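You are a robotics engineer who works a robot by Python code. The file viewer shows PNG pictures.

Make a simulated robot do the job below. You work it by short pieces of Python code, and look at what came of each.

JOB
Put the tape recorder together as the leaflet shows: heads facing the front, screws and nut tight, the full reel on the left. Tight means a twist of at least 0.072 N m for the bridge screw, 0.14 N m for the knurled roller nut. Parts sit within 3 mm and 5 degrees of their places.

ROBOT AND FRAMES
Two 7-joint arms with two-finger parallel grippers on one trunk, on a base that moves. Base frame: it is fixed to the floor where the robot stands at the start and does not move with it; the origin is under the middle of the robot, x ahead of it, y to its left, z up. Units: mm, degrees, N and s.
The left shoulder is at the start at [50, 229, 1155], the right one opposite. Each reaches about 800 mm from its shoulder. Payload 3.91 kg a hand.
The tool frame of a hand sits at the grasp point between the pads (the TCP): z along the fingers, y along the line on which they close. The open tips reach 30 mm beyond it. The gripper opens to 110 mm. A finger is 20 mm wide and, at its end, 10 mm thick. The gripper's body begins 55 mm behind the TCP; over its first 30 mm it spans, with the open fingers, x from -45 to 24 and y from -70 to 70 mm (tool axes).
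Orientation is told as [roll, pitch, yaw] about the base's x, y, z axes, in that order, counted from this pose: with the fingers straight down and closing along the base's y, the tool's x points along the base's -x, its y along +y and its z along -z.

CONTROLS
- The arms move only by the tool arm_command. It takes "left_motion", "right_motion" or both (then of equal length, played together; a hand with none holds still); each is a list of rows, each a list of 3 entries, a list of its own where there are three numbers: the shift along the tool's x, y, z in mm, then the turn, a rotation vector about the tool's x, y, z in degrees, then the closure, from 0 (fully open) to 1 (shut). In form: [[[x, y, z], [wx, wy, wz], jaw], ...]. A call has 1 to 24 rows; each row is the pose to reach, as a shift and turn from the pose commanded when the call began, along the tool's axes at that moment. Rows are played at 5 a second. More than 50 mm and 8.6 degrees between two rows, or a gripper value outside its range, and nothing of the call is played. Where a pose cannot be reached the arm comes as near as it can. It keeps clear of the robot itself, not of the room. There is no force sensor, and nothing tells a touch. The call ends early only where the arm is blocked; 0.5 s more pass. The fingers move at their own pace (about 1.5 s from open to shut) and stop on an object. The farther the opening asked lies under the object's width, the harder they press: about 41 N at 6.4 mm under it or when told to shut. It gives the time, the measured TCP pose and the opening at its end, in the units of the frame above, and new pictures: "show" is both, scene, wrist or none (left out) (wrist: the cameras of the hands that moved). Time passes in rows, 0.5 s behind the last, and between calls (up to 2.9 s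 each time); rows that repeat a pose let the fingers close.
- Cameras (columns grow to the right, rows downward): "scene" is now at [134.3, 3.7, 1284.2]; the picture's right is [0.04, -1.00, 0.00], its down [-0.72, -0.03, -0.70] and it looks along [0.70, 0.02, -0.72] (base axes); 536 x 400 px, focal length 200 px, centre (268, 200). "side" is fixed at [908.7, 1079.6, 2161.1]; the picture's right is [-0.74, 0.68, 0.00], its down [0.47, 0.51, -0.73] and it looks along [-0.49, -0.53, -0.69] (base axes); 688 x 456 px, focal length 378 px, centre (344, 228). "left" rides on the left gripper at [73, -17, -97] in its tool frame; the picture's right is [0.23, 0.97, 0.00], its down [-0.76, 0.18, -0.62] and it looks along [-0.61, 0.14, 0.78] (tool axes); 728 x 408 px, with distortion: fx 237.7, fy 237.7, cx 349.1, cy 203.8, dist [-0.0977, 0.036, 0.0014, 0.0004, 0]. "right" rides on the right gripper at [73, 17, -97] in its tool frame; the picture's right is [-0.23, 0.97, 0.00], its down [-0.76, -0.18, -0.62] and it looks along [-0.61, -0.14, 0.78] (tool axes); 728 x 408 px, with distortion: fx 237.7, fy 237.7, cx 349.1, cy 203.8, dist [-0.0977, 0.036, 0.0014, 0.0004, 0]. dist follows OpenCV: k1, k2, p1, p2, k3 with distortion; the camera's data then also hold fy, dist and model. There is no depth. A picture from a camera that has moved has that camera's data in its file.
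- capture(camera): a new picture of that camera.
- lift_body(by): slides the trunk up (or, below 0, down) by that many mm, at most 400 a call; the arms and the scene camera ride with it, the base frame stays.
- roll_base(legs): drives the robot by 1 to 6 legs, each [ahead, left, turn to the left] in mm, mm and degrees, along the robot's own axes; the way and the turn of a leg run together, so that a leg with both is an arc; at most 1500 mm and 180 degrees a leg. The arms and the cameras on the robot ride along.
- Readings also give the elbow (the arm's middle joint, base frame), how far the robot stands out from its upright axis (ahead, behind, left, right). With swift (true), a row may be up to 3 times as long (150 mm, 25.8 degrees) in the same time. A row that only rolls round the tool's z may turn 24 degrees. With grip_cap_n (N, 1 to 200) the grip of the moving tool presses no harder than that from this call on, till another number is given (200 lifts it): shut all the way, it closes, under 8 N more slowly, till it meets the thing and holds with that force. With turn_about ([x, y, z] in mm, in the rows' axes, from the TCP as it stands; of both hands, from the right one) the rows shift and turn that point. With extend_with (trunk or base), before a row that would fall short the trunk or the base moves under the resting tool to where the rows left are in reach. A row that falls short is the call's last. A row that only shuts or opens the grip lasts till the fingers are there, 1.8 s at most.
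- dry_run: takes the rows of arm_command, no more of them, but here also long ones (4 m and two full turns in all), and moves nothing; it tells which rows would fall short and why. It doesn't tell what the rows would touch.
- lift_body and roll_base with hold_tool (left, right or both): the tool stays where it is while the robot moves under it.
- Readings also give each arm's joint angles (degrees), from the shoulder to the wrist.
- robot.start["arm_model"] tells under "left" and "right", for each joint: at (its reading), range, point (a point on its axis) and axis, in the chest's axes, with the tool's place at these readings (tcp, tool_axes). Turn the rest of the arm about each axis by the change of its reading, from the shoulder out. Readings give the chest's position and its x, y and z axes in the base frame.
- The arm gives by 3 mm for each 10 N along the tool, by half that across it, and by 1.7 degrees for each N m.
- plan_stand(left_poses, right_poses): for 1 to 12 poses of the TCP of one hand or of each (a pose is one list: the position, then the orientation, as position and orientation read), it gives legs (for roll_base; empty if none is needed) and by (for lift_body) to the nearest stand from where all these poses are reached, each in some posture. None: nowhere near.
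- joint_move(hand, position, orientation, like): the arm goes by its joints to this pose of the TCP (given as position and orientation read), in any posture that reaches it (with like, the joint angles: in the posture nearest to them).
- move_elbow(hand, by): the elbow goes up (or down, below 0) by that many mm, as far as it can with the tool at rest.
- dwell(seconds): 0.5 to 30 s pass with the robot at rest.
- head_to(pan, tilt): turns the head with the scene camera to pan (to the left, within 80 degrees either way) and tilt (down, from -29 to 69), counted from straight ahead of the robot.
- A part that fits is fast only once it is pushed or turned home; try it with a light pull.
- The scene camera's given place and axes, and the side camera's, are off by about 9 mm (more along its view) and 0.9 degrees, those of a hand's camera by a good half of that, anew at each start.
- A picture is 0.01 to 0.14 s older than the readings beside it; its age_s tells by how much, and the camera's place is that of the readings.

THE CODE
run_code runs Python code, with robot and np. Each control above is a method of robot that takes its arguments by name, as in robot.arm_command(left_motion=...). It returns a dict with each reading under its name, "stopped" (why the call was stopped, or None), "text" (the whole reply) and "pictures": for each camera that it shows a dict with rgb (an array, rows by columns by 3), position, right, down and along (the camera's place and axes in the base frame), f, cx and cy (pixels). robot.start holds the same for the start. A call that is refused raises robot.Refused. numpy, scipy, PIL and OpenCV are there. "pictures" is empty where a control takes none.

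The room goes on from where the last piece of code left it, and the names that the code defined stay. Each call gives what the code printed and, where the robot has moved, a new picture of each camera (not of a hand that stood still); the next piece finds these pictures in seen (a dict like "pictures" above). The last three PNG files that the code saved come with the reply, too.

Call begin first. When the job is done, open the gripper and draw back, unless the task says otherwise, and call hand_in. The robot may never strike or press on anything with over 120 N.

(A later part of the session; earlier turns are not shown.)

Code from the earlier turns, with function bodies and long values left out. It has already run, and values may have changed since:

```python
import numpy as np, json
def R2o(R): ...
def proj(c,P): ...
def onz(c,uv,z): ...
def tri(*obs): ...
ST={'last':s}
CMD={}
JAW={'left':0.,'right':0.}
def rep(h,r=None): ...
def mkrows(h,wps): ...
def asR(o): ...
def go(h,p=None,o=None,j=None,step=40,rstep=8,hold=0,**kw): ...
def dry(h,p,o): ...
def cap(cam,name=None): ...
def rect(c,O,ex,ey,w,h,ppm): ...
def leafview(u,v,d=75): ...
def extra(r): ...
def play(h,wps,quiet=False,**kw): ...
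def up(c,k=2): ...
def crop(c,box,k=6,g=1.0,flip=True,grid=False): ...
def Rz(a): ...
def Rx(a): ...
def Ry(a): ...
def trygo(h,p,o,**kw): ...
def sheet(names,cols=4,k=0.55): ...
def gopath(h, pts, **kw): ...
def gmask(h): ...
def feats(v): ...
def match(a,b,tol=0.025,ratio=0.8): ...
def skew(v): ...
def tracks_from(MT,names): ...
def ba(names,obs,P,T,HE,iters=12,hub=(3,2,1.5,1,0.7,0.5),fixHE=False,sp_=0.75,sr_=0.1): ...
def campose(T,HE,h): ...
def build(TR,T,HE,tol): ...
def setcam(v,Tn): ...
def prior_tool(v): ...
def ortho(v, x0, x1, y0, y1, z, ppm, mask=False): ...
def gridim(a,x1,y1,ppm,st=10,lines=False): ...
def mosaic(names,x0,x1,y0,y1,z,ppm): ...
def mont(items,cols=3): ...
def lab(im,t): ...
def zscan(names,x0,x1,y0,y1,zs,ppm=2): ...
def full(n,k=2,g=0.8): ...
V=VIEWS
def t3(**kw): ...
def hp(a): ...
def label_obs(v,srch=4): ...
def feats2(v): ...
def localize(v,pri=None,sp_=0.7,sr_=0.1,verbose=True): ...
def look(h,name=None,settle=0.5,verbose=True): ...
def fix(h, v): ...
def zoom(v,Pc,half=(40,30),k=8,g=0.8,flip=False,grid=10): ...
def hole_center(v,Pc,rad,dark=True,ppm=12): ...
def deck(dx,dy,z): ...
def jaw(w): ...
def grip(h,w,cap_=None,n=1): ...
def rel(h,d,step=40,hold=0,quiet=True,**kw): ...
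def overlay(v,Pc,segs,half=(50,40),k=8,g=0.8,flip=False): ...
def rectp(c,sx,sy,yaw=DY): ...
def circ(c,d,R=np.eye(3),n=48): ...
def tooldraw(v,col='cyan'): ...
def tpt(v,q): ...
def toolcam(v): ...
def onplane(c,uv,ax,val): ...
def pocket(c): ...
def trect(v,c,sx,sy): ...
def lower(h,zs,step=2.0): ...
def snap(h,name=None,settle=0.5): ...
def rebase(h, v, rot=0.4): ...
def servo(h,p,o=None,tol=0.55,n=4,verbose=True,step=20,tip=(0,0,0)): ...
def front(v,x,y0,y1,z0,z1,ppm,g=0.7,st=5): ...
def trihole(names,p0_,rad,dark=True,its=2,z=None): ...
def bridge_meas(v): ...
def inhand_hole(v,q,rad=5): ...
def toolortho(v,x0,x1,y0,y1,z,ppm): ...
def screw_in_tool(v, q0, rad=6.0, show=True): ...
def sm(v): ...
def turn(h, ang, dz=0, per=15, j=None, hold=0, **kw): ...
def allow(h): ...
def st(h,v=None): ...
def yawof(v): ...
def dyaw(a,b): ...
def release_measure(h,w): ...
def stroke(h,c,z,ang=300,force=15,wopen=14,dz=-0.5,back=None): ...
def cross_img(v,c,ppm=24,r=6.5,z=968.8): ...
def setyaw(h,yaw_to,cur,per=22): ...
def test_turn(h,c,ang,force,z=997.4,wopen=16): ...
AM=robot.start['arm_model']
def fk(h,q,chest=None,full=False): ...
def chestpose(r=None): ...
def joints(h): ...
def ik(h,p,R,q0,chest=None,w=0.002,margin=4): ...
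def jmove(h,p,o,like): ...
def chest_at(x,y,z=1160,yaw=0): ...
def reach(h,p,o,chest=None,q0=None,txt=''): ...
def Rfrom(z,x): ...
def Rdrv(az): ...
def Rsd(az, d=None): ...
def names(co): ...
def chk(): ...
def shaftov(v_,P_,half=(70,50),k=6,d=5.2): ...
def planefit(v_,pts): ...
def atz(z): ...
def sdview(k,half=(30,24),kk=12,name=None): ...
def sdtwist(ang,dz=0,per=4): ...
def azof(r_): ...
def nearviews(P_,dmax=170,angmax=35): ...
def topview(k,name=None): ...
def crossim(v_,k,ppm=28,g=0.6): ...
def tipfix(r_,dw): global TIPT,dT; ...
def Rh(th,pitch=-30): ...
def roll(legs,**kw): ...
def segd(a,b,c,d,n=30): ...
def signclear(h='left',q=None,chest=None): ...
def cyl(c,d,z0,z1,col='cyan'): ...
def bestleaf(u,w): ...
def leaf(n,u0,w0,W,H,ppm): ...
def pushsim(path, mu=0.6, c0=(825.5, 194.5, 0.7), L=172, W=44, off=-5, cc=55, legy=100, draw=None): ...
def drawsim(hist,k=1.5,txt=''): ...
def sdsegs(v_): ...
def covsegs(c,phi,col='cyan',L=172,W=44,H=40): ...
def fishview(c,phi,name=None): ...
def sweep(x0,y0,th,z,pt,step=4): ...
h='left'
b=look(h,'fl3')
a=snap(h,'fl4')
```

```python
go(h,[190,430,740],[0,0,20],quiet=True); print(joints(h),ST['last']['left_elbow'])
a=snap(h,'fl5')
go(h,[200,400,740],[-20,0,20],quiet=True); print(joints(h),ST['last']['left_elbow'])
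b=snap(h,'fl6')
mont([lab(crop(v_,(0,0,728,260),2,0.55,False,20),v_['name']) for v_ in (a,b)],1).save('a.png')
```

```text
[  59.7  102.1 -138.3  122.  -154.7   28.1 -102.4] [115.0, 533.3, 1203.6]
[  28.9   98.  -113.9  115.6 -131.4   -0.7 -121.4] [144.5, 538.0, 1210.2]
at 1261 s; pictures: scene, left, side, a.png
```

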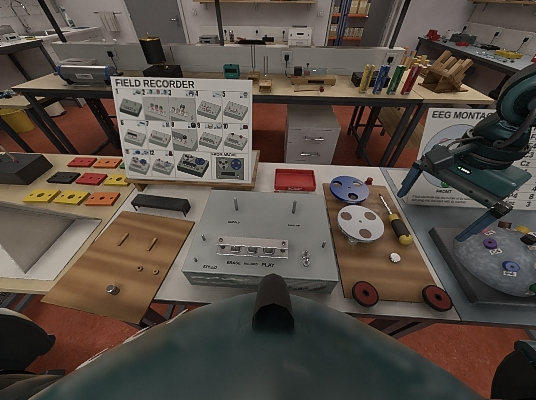

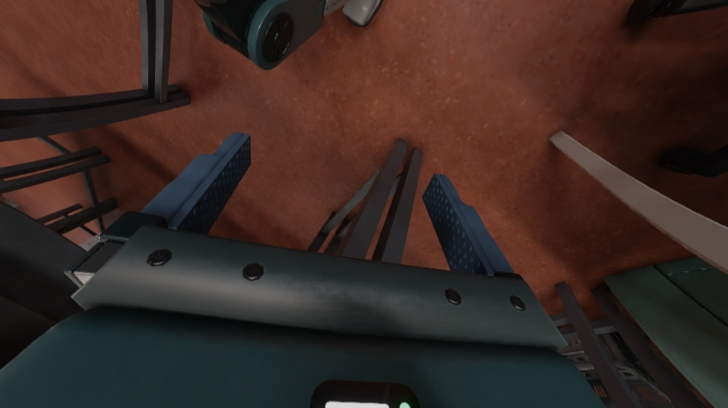

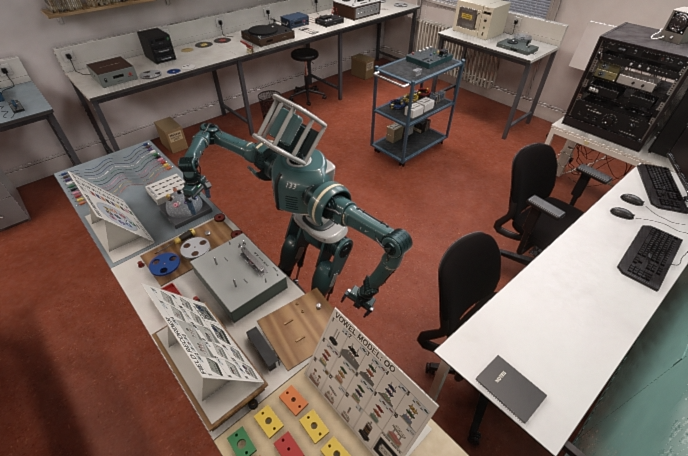

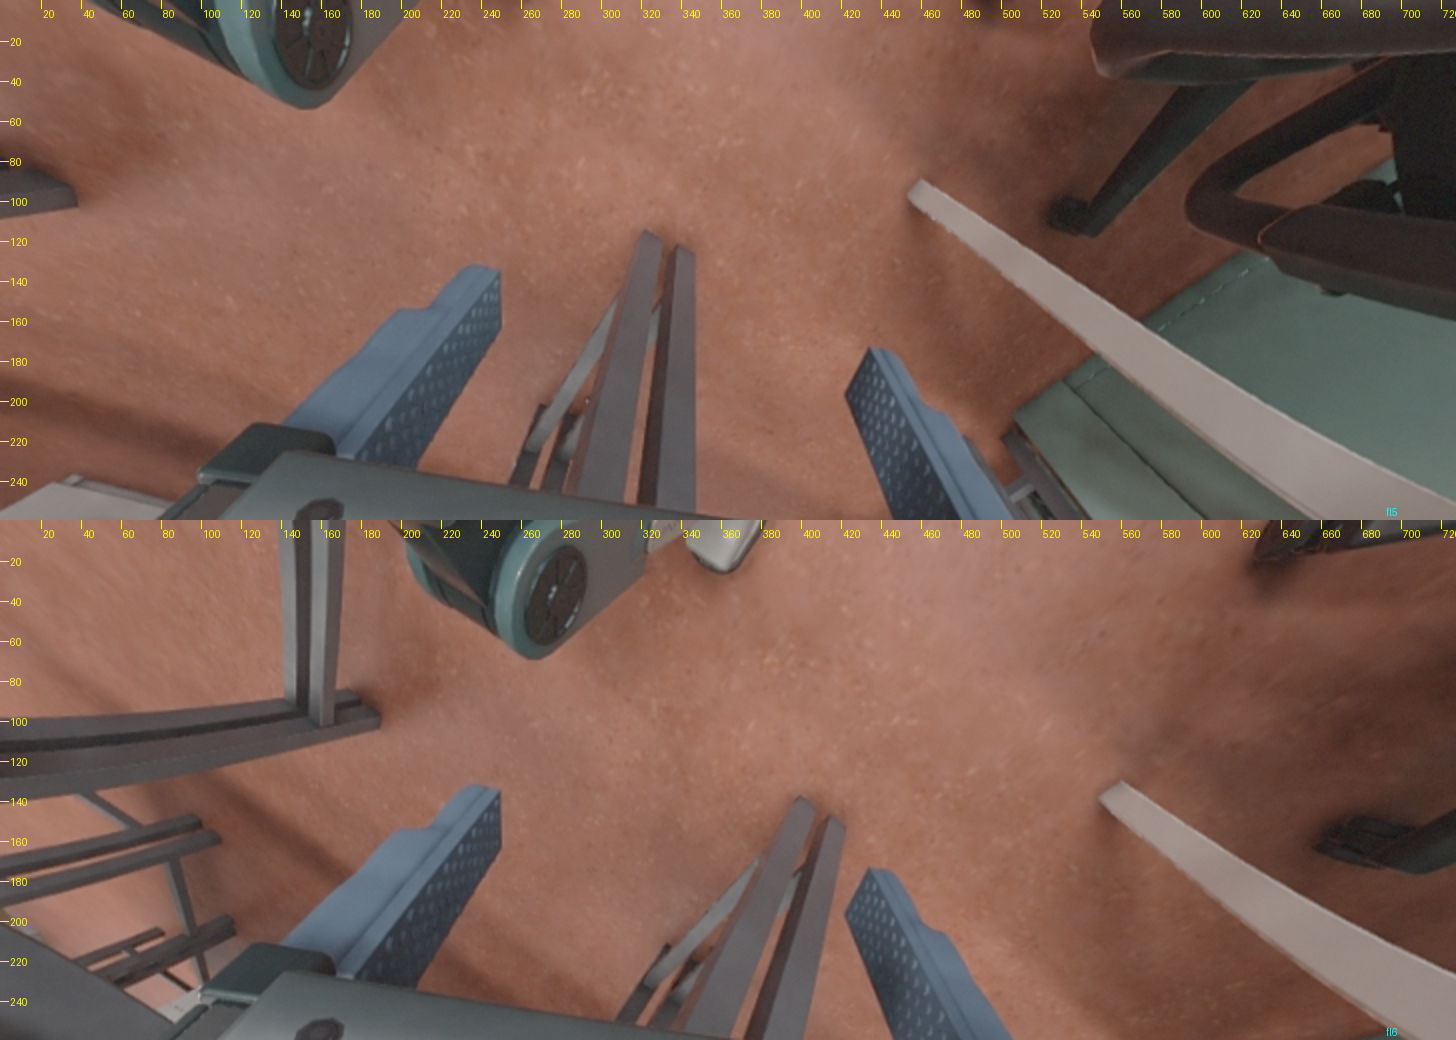

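```python
for n in ('fl4','fl5','fl6'): setcam(V[n],prior_tool(V[n]))
print(onz(V['fl5'],(293,201),8))
Pq=onz(V['fl5'],(293,201),8)
mont([zoom(V['fl5'],Pq,half=(30,30),k=10,g=0.5),zoom(V['fl6'],Pq,half=(30,30),k=10,g=0.5),zoom(V['fl4'],Pq,half=(30,30),k=10,g=0.5)],3).save('a.png')
ims=[lab(gridim((((ortho(V[n],-300,1300,-500,1100,8,0.55)/255.)**0.55)*255).astype(np.uint8),1300,1100,0.55,200),n) for n in ('fl3','fl4','fl5','fl6')]
mont(ims,2).save('b.png')
```

```text
[812.63 547.07   8.  ]
at 1261 s; pictures: a.png, b.png
```

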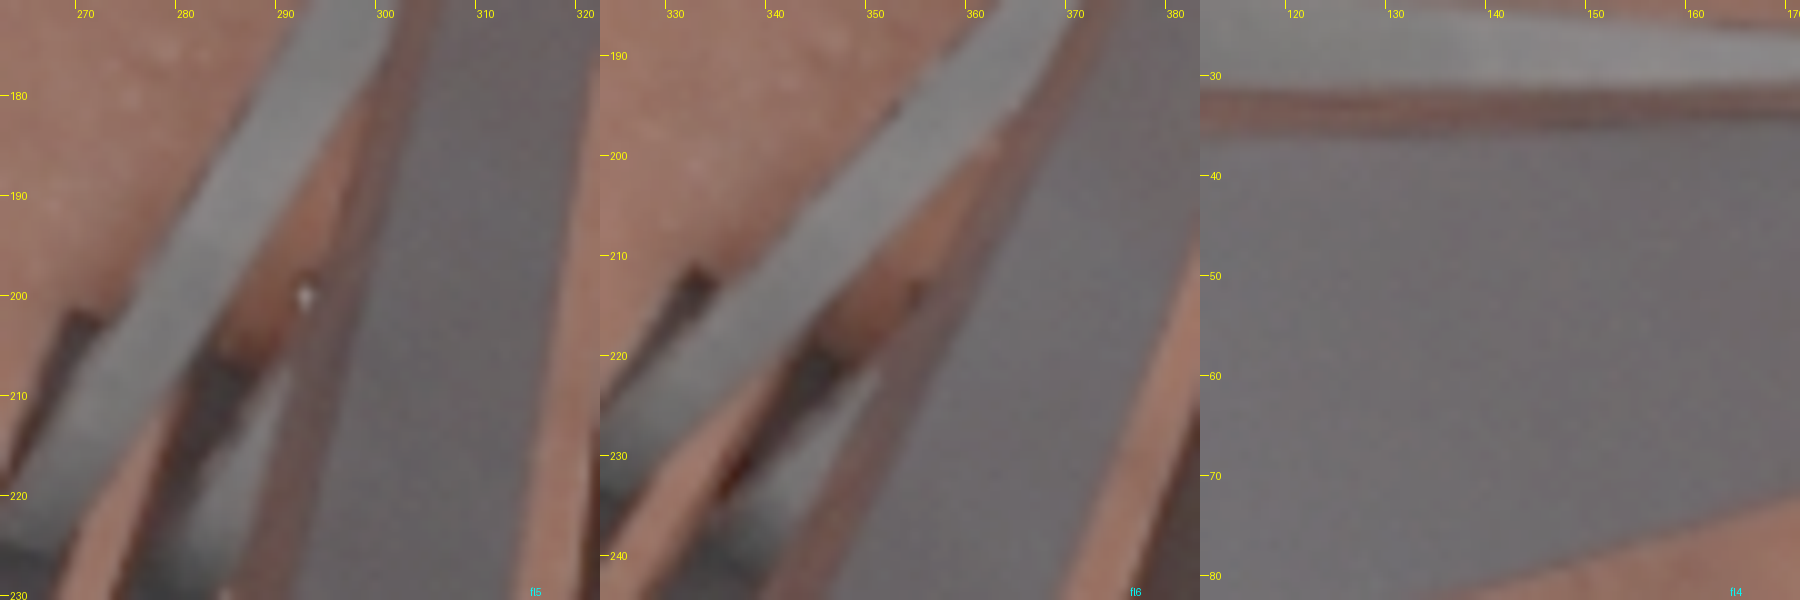

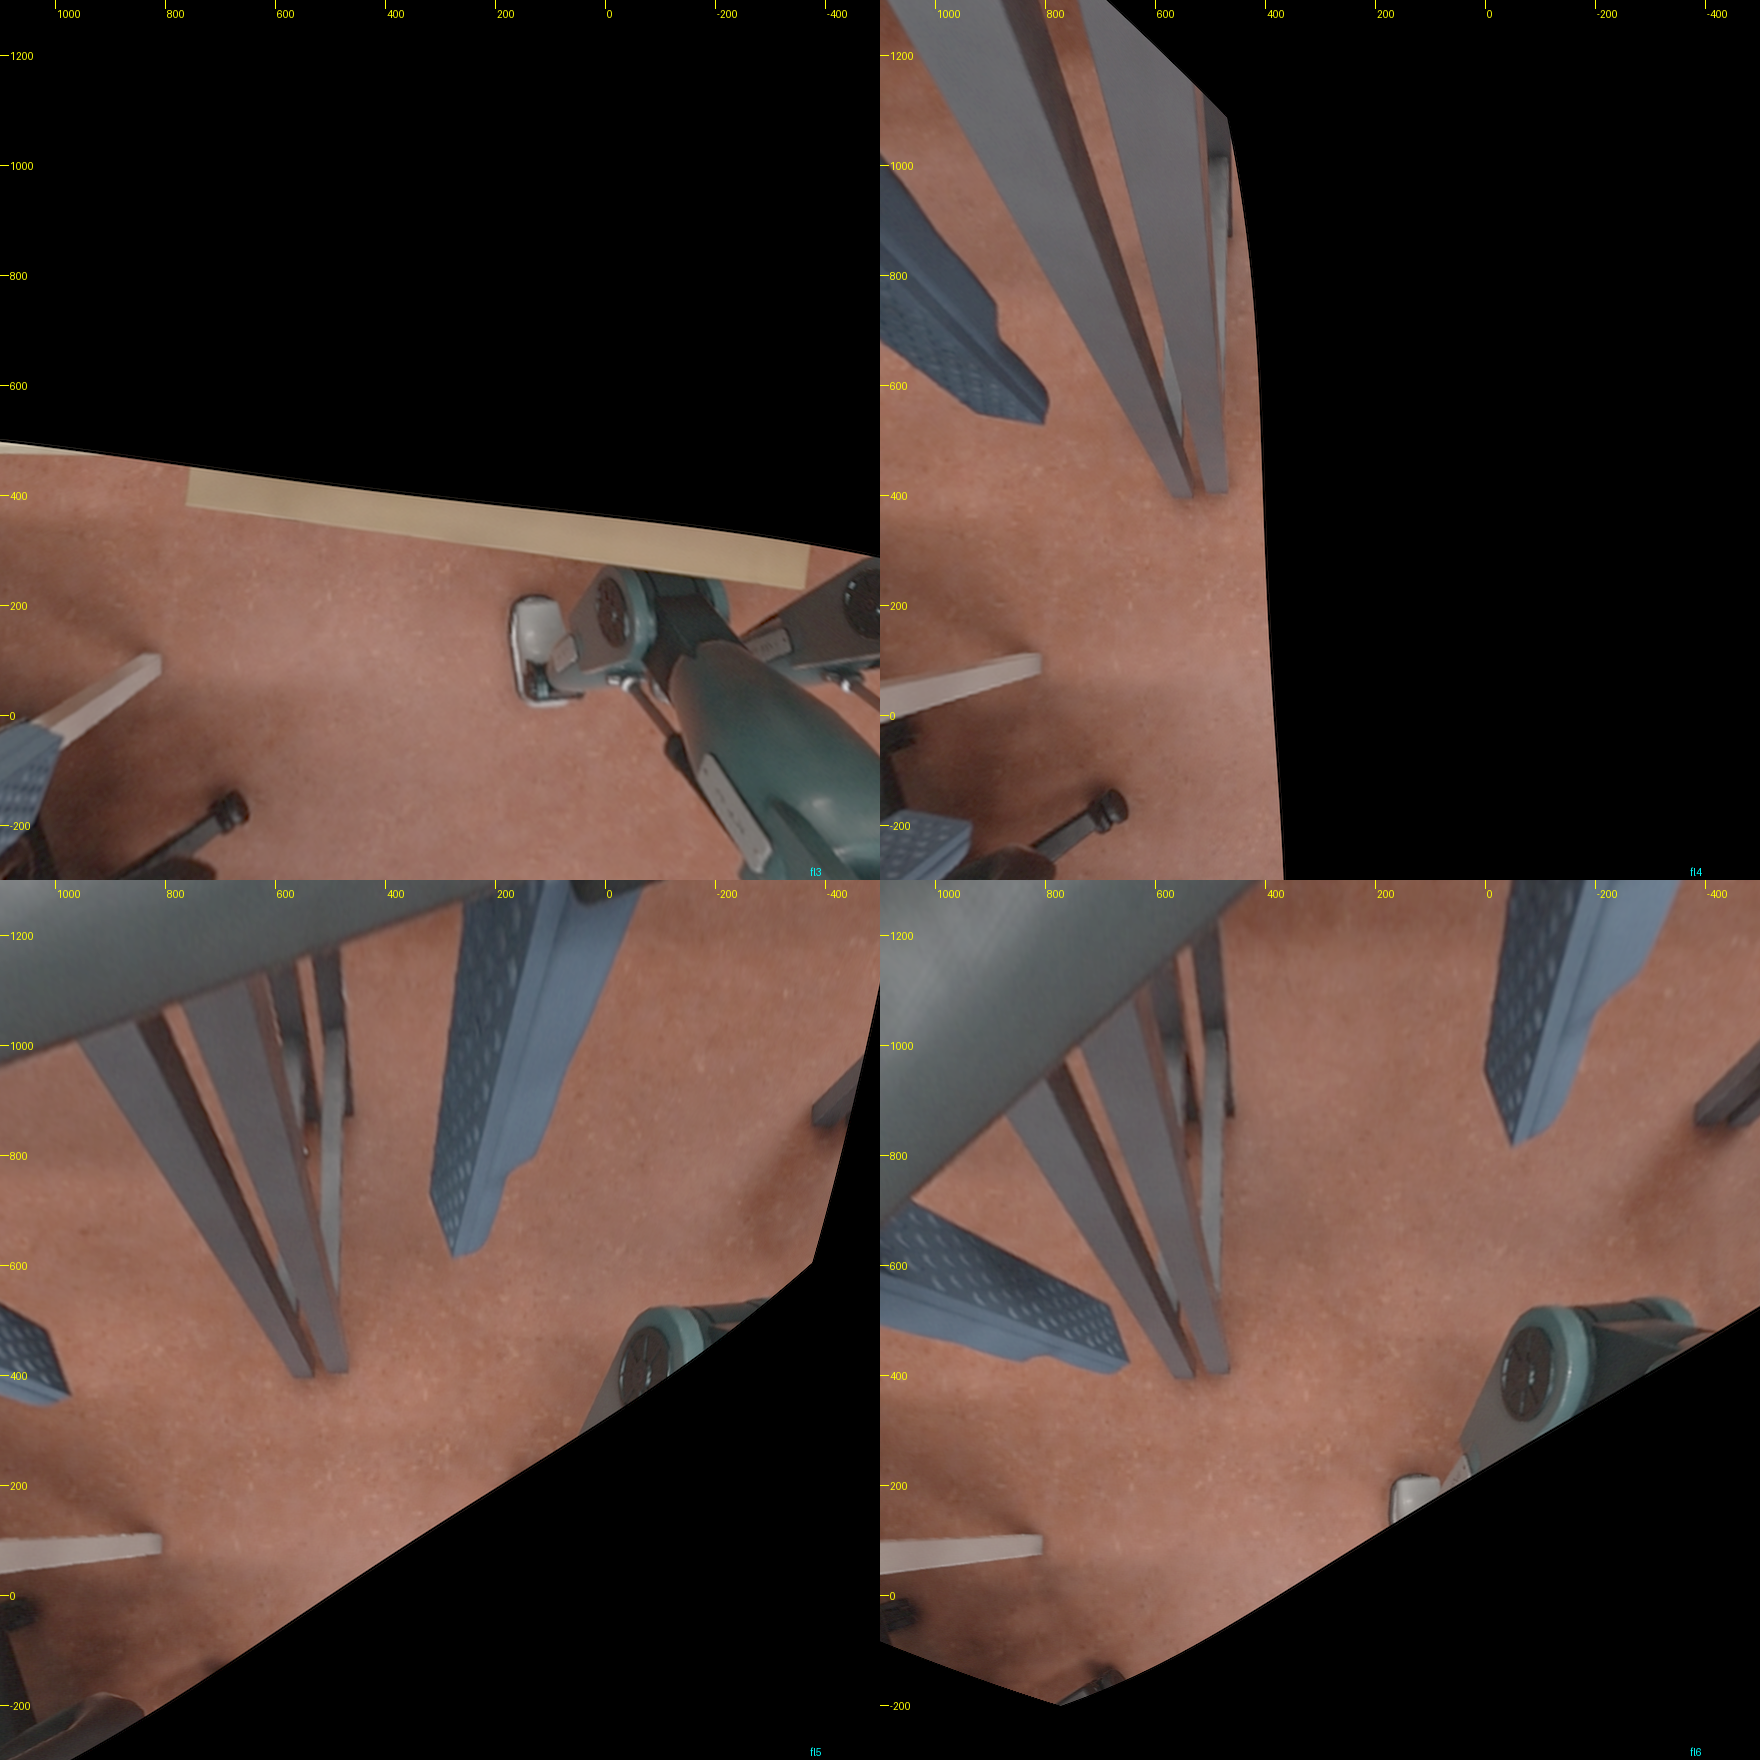

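```python
def fsnap(h,n):
    v_=snap(h,n); setcam(v_,prior_tool(v_)); return v_
go(h,[210,480,720],[0,-5,25],quiet=True)
go(h,[240,650,700],[0,-10,30],quiet=True); print(joints(h),ST['last']['left_elbow'])
a=fsnap(h,'fl7')
go(h,[230,480,680],[0,-10,30],quiet=True); go(h,[260,330,660],[0,-15,30],quiet=True); print(joints(h),ST['last']['left_elbow'])
b=fsnap(h,'fl8')
mont([zoom(v_,Pq,half=(60,45),k=8,g=0.5,flip=True) for v_ in (a,b)],2).save('a.png')
```

```text
EXTRA ['left hand out of reach, approached as far as the arm can: row 5 (row 5: joint 1, 5 at its end (1 is at the shoulder); short by 8.0 mm and 0.0 degrees)']
left t=1265.1 p=[238.7 643.7 700.2] o=[ 0.2 -9.8 29.3] open=110.0 err=[-1.3 -6.3  0.2] rerr=[ 0.07  0.27 -0.67] stop=None
Traceback (most recent call last):
  File "code161", line 4, in <module>
    go(h,[240,650,700],[0,-10,30],quiet=True); print(joints(h),ST['last']['left_elbow'])
    ~~^^^^^^^^^^^^^^^^^^^^^^^^^^^^^^^^^^^^^^^
  File "code3", line 45, in go
    return play(h,w,**kw)
  File "code7", line 15, in play
    rep(h); sync(h); raise RuntimeError('stopped: '+str(r['stopped']))
                     ^^^^^^^^^^^^^^^^^^^^^^^^^^^^^^^^^^^^^^^^^^^^^^^^^
RuntimeError: stopped: None
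at 1265 s; pictures: scene, left, side
```

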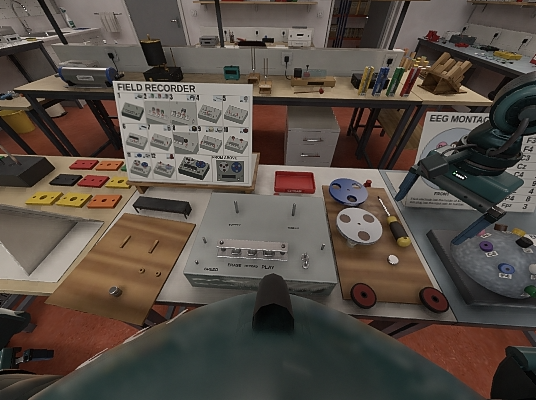

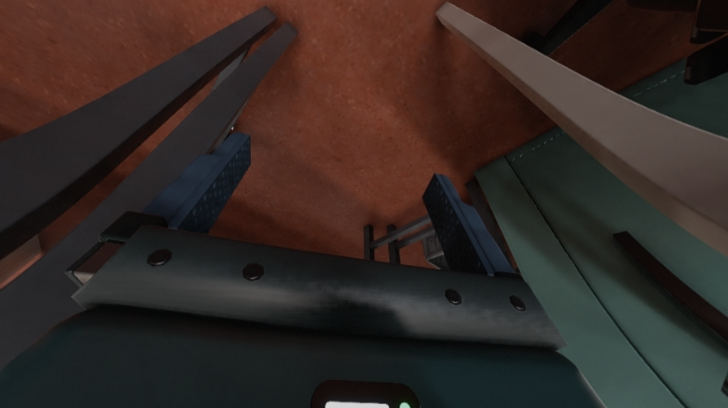

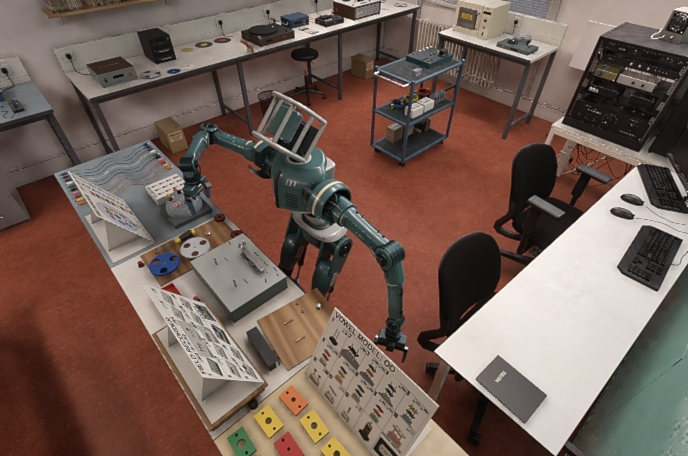

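```python
a=fsnap(h,'fl7'); print(joints(h),ST['last']['left_elbow'],ST['last']['chest position'],ST['last']['chest axes'])
print(proj(a,Pq))
mont([zoom(a,Pq,half=(30,25),k=14,g=0.45,flip=True),zoom(V['fl5'],Pq,half=(30,25),k=14,g=0.45,flip=True)],2).save('a.png')
```

```text
[  52.1   87.3 -136.5   74.6 -163.2   -9.   -75.7] [179.7, 536.9, 1171.2] [119.1, 0.2, 1201.0] [[1.0, 0.004, 0.0], [-0.004, 1.0, 0.0], [0.0, 0.0, 1.0]]
[230.79 124.95]
at 1266 s; pictures: scene, side, a.png
```

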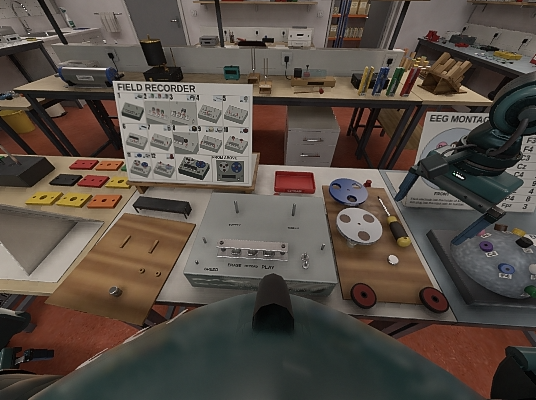

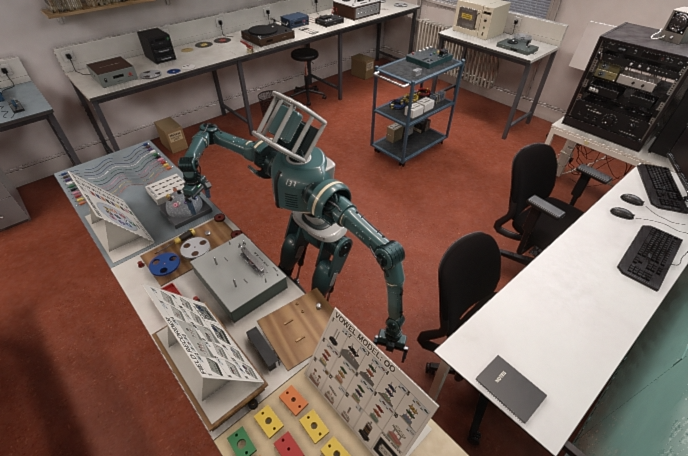

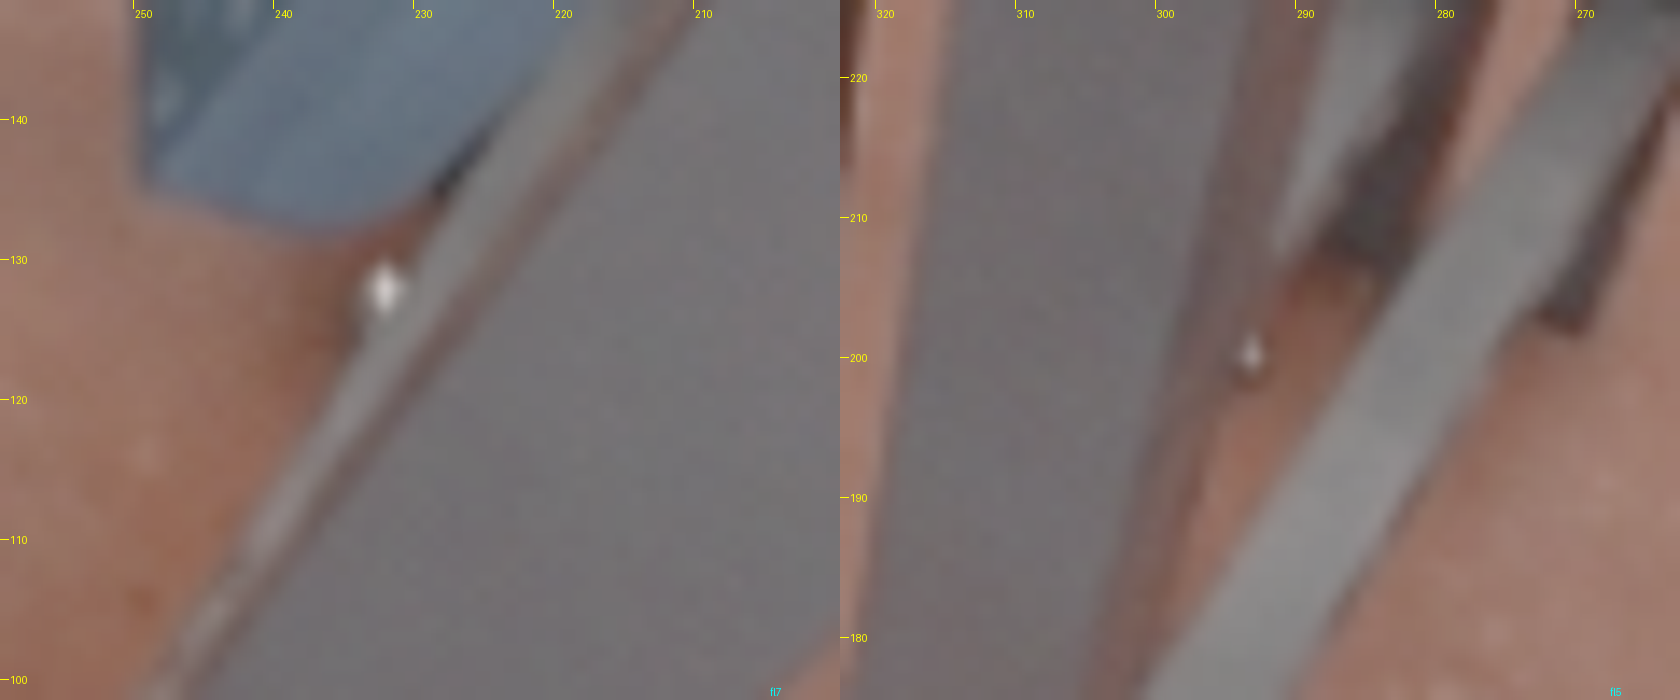

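```python
print(tri((V['fl5'],(293.1,200.3)),(V['fl7'],(232,127.8))))
go(h,[210,520,740],[0,0,70],quiet=True); print(joints(h))
go(h,[200,500,950],[0,0,110],quiet=True); print(joints(h),ST['last']['left_elbow'])
go(h,[290,440,1020],[0,0,90],quiet=True); print(joints(h))
go(h,[480,330,1060],[0,0,90],quiet=True); print(joints(h),ST['last']['left_elbow'],ST['last']['chest position'])
v=look(h)
print(np.array(AM['left']['point']),AM['left']['tcp'],AM['left']['at'])
```

```text
(array([847.24, 553.71, -30.81]), [5.070701957425794, 5.070701957425801])
EXTRA ['left hand out of reach, approached as far as the arm can: row 1 (row 1: joint 3, 5 at its end (1 is at the shoulder); short by 12.0 mm and 4.0 degrees)']
left t=1266.0 p=[235.5 634.3 703. ] o=[-0.4 -9.6 33. ] open=110.0 err=[ 25.5 114.3 -37. ] rerr=[  7.39  -6.4  -36.95] stop=None
Traceback (most recent call last):
  File "code163", line 2, in <module>
    go(h,[210,520,740],[0,0,70],quiet=True); print(joints(h))
    ~~^^^^^^^^^^^^^^^^^^^^^^^^^^^^^^^^^^^^^
  File "code3", line 45, in go
    return play(h,w,**kw)
  File "code7", line 15, in play
    rep(h); sync(h); raise RuntimeError('stopped: '+str(r['stopped']))
                     ^^^^^^^^^^^^^^^^^^^^^^^^^^^^^^^^^^^^^^^^^^^^^^^^^
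RuntimeError: stopped: None
at 1266 s; pictures: scene, left, side
```

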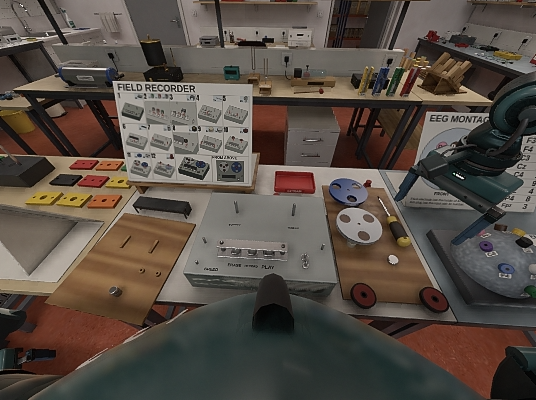

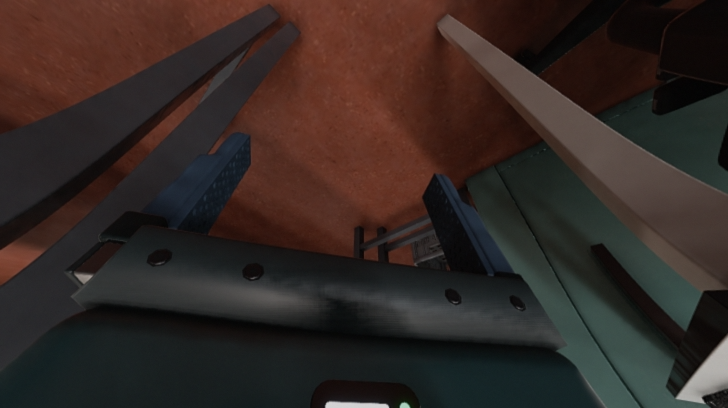

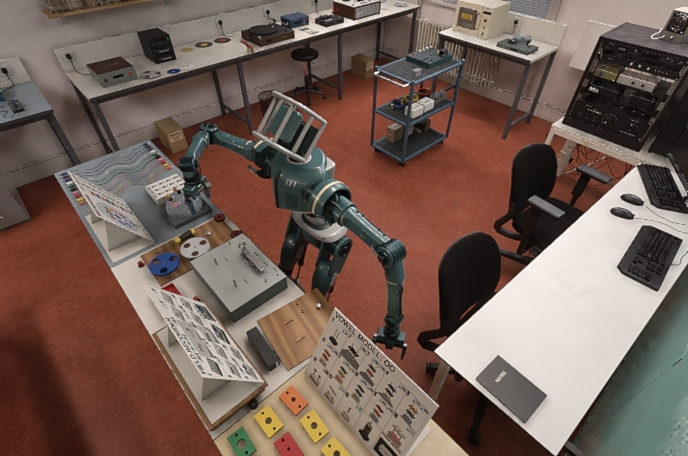

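```python
def jpath(h,q1,n=12,dryonly=True):
    q0=joints(h).astype(float); p0_,Ra=fk(h,q0); pc,Rc=CMD[h]; w=[]
    for k in range(1,n+1):
        q=q0+(np.array(q1,float)-q0)*k/n; p,R=fk(h,q); w.append((p+(pc-p0_),R@Ra.T@Rc,JAW[h]))
    if dryonly:
        for p,R,_ in w: print(np.round(p),np.round(R2o(R)))
        print(robot.dry_run(**{h+'_motion':mkrows(h,w)})['text'])
    else: play(h,w)
    return w
print(joints(h))
w=jpath(h,[70,100,-125,105,-120,35,-95],n=12)
```

```text
[  54.7   88.7 -138.3   77.6 -165.    -6.8  -71.3]
[249. 632. 707.] [ -0. -12.  36.]
[260. 630. 711.] [ -0. -14.  39.]
[271. 626. 716.] [ -0. -15.  42.]
[280. 622. 721.] [ -0. -16.  44.]
[288. 617. 727.] [ -0. -17.  47.]
[294. 611. 733.] [ -0. -17.  50.]
[300. 604. 738.] [ -0. -17.  52.]
[305. 595. 745.] [ -0. -16.  55.]
[309. 585. 751.] [ -0. -15.  57.]
[312. 574. 758.] [ -0. -13.  59.]
[315. 562. 765.] [ -0. -11.  60.]
[317. 548. 773.] [ 0. -9. 62.]
every row is in reach
at 1266 s; pictures: scene, side
```

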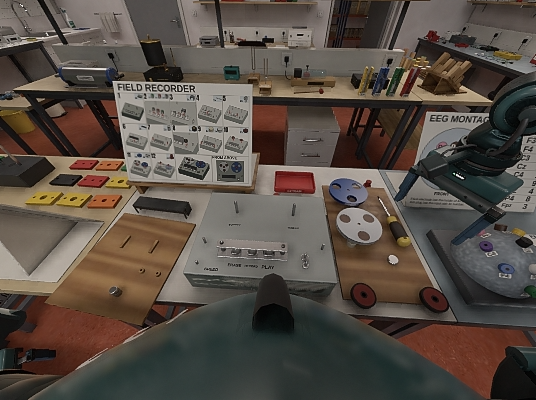

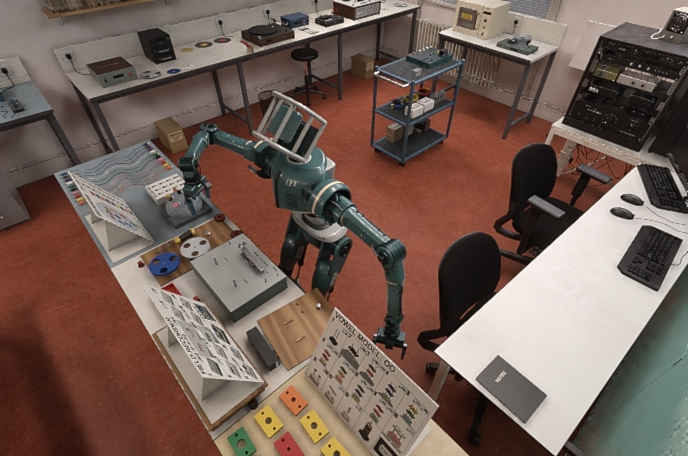

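```python
w=jpath(h,[75.2,113.7,-138,108.1,-113,29,-95.5],n=12)
if max(p[0] for p,_,_ in w)<262:
    play(h,w); print(joints(h))
    go(h,[200,500,950],[0,0,110],quiet=True); print(joints(h),ST['last']['left_elbow'])
    go(h,[290,440,1020],[0,0,90],quiet=True); print(joints(h))
    go(h,[480,330,1060],[0,0,90],quiet=True); print(joints(h),ST['last']['left_elbow'],ST['last']['chest position'])
    v=look(h)
print(np.array(AM['left']['point']),AM['left']['tcp'],AM['left']['at'])
```

```text
[237. 635. 710.] [ -0. -12.  37.]
[237. 635. 717.] [ -0. -13.  41.]
[236. 633. 723.] [ -0. -14.  46.]
[234. 630. 729.] [ -0. -15.  50.]
[230. 625. 734.] [ -0. -15.  54.]
[226. 618. 739.] [ -1. -14.  58.]
[222. 609. 743.] [ -1. -13.  62.]
[218. 598. 747.] [ -1. -12.  66.]
[214. 585. 751.] [ -1. -10.  70.]
[210. 569. 755.] [-1. -8. 73.]
[207. 552. 759.] [-1. -5. 76.]
[205. 533. 764.] [-1. -2. 79.]
every row is in reach
left t=1268.9 p=[204.  533.3 762.4] o=[-1.1 -1.5 79. ] open=110.0 err=[-1.28  0.76 -1.7 ] rerr=[0.01 0.13 0.04] stop=None
[  39.8  105.5 -114.9  108.5 -116.8   15.7  -80.5]
[ 38.5 140.6 -93.4 133.4 -83.   36.6 -82.5] [21.6, 438.1, 1378.7]
[ 36.2 138.2 -62.7 140.9 -74.1  53.6 -83.1]
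[-22.6 121.3  18.  121.6 -68.4  69.4 -51.5] [251.3, 491.5, 1344.5] [118.5, -0.8, 1200.8]
l1367: 45 feats (29 ok), 0 labels []; tcp [ 481.68  329.85 1059.15] o [-0.14 -0.01 89.88] d=[ 0.53 -0.72  0.72  0.01  0.05 -0.02] sd=[0.5  0.42 0.35] vs cmd [ 1.68 -0.15 -0.85]
[[ 50.  164.6   0. ]
 [ 50.  229.    0. ]
 [105.5 278.2  56.1]
 [247.7 377.5 188.1]
 [322.3 316.9 207.4]
 [456.8 164.3 222.8]
 [456.8 164.3 167.8]] [457.0, 164.3, 32.8] [135.32, 31.93, -114.58, 87.52, -53.01, 94.3, -131.32]
at 1274 s; pictures: scene, left, side
```

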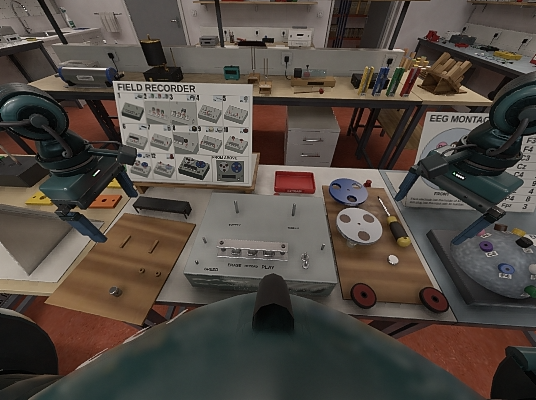

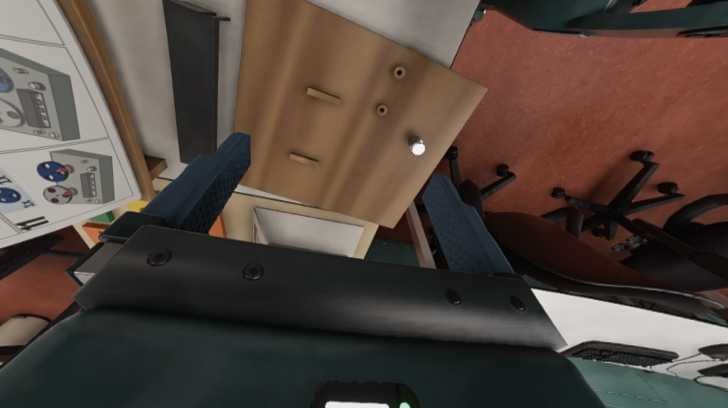

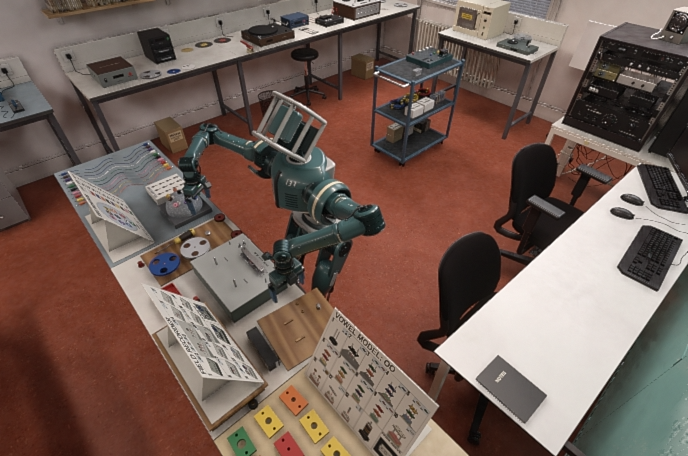

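```python
r=robot.move_elbow(hand='left',by=-150); ST['last']=r; print(joints(h),r['left_elbow'],extra(r))
go(h,[600,350,975],[0,-15,40],quiet=True); a=look(h,'v5'); print(joints(h),signclear())
go(h,[620,365,935],[0,-35,0],quiet=True); b=look(h,'v6'); print(joints(h),signclear())
go(h,[645,380,990],[0,0,82],quiet=True); c_v=look(h,'v7'); print(joints(h),signclear())
mont([lab(crop(v_,(100,20,600,240),3,0.45,True,20),v_['name']) for v_ in (b,a)],1).save('a.png')
```

```text
[-66.5 103.7  73.3 121.8 -82.3  92.3 -45.5] [255.9, 524.8, 1232.5] ['left hand out of reach, approached as far as the arm can: row 1']
v5: 30 feats (17 ok), 0 labels []; tcp [600.65 347.84 973.66] o [ -0.01 -14.79  40.19] d=[-0.32  0.08  0.26  0.    0.    0.02] sd=[0.4  0.24 0.28] vs cmd [ 0.65 -2.16 -1.34]
[-59.  126.2  40.2 104.  -93.4  61.6 -93.2] [201, 169, 216]
v6: 58 feats (25 ok), 0 labels []; tcp [620.28 364.02 933.71] o [  0.09 -34.72  -0.16] d=[ 0.91 -0.06 -0.1  -0.08  0.09 -0.07] sd=[0.2  0.28 0.24] vs cmd [ 0.28 -0.98 -1.29]
[ -55.   121.7   21.9  109.5 -129.1   29.  -105.7] [205, 132, 183]
v7: 24 feats (16 ok), 0 labels []; tcp [645.74 379.77 989.14] o [-0.01 -0.13 81.88] d=[ 0.53 -0.38  0.06  0.02  0.09  0.01] sd=[0.28 0.21 0.35] vs cmd [ 0.74 -0.23 -0.86]
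[-60.7 135.8  34.7  77.4 -59.7  64.3 -82.4] [211, 181, 211]
at 1283 s; pictures: scene, left, side, a.png
```

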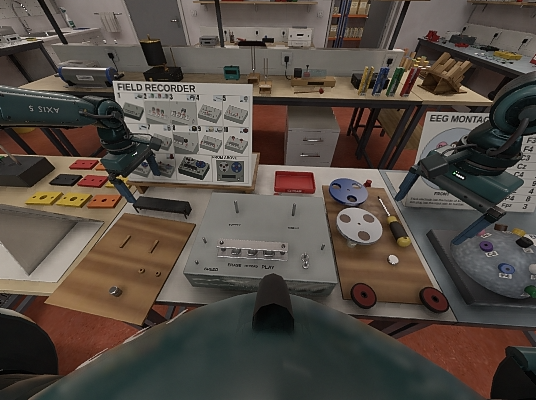

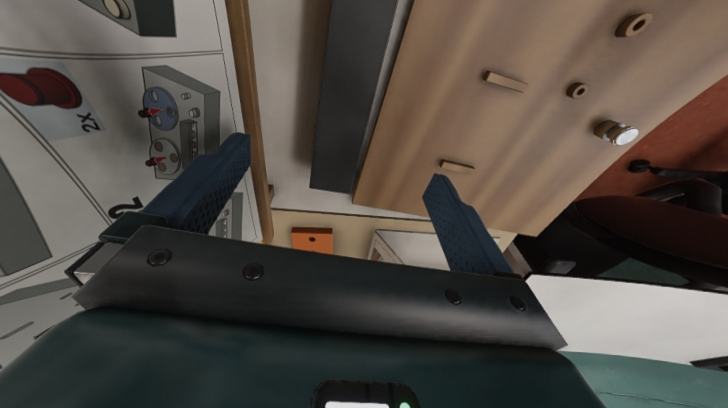

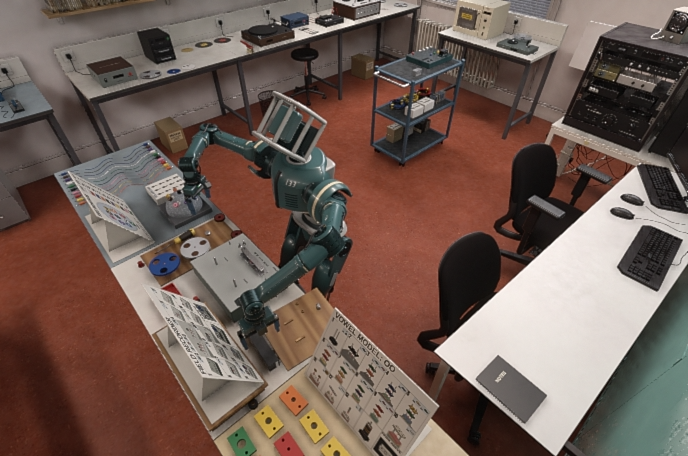

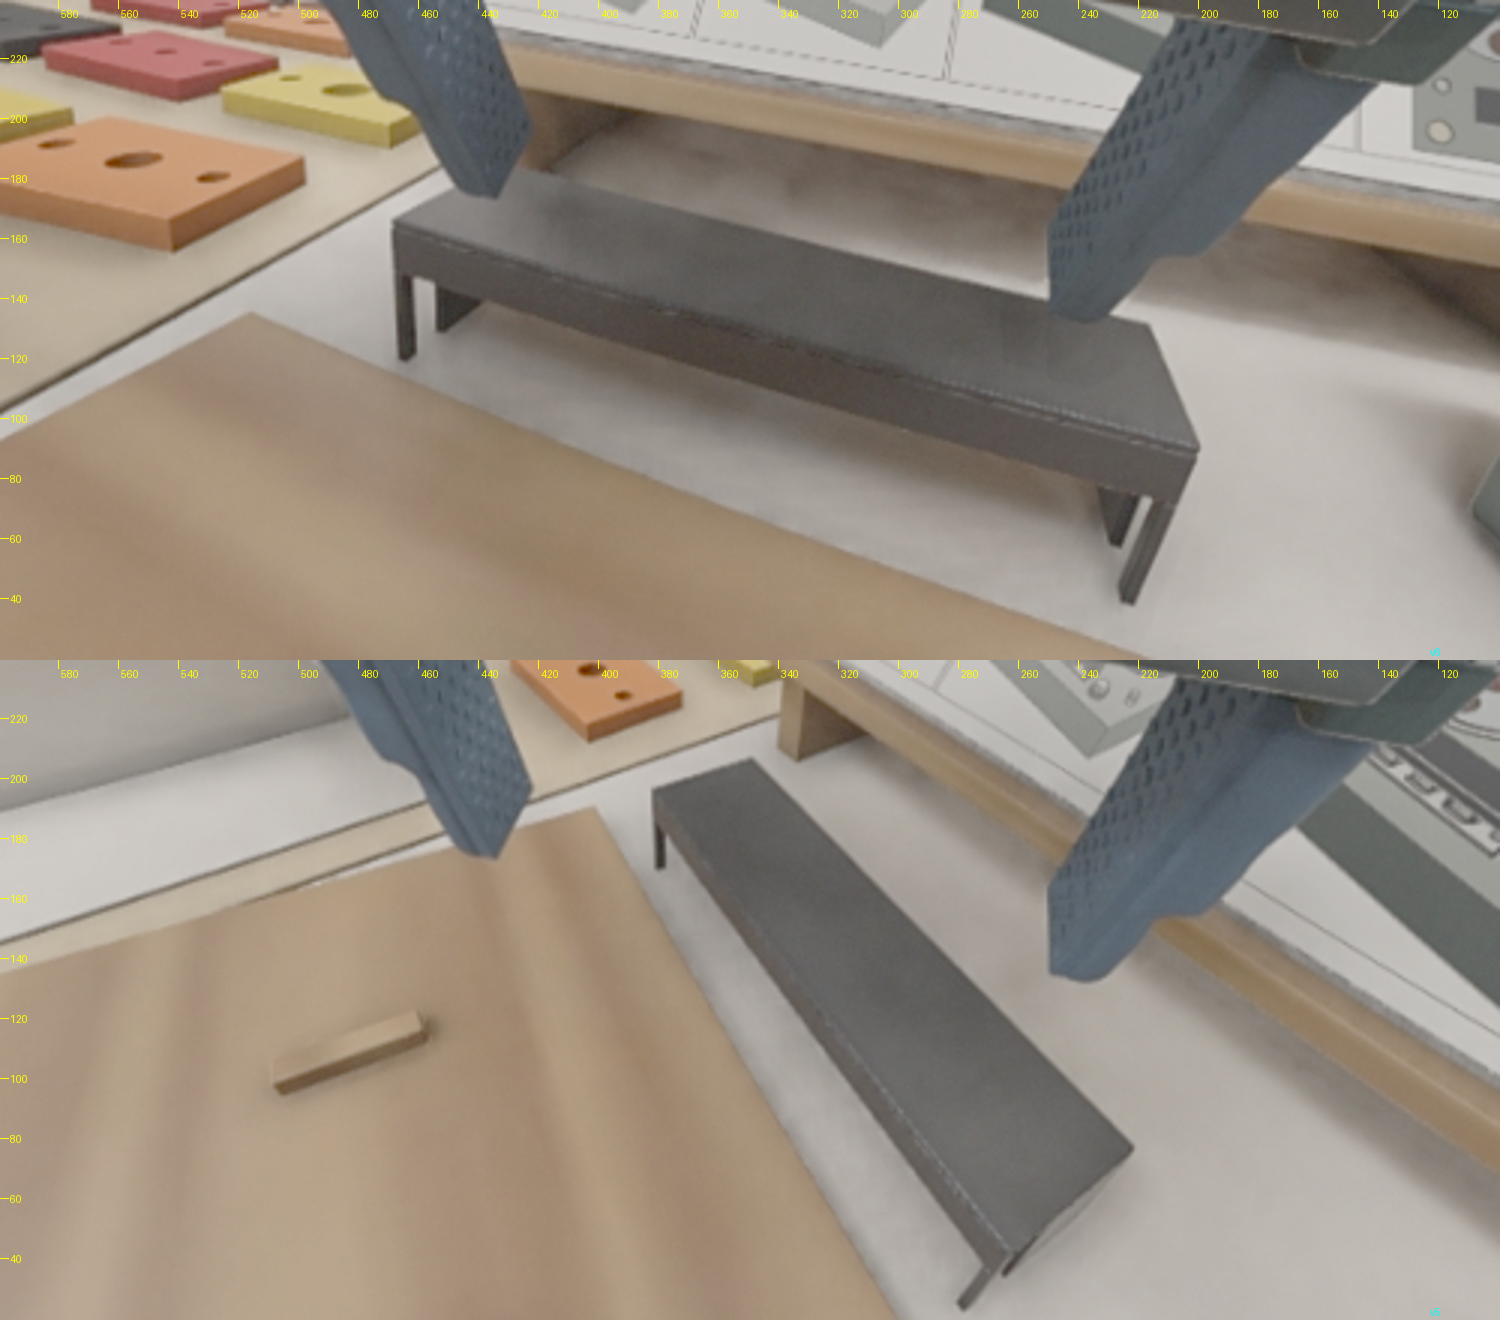

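```python
FRt=t3(v6=(199.8,90),v5=(263,42),v4=(374,100.5)); BRt=t3(v6=(216.5,131.5),v5=(221.5,77),v4=(329.5,84.5)); FLt=t3(v6=(468,166),v5=(381.5,196),v4=(323.5,229.5),v7=(352,193.5)); BLt=t3(v5=(349,206.5),v4=(292,222.5),v7=(310.5,186.5))
for x_ in (FRt,BRt,FLt,BLt): print(x_)
print('post bottoms',t3(v6=(221.5,38),v5=(278,23)),t3(v6=(465.5,119.5),v5=(381,170)))
print('L',np.linalg.norm(FRt[0]-FLt[0]),np.linalg.norm(BRt[0]-BLt[0]),'W',np.linalg.norm(FRt[0]-BRt[0]),np.linalg.norm(FLt[0]-BLt[0]))
ims=[lab(gridim(ortho(V[n],432,495,-50,140,936.1,8),495,140,8,10),n) for n in ('p0','cL2','cR2')]
mont(ims,1).save('a.png')
```

```text
(array([617.75, 280.64, 888.98]), array([0.23, 0.36, 0.23]))
(array([658.55, 276.33, 889.52]), array([0.2 , 0.33, 0.24]))
(array([634.08, 448.55, 890.11]), array([0.06, 0.29, 1.68, 1.92]))
(array([675.4 , 445.48, 889.01]), array([0.53, 0.96, 0.91]))
post bottoms (array([617.36, 280.63, 851.32]), array([0.12, 0.12])) (array([633.48, 448.05, 852.34]), array([0.24, 0.24]))
L 168.7015249202996 169.98447148912553 W 41.0327474630319 41.45220919560991
at 1283 s; pictures: a.png
```

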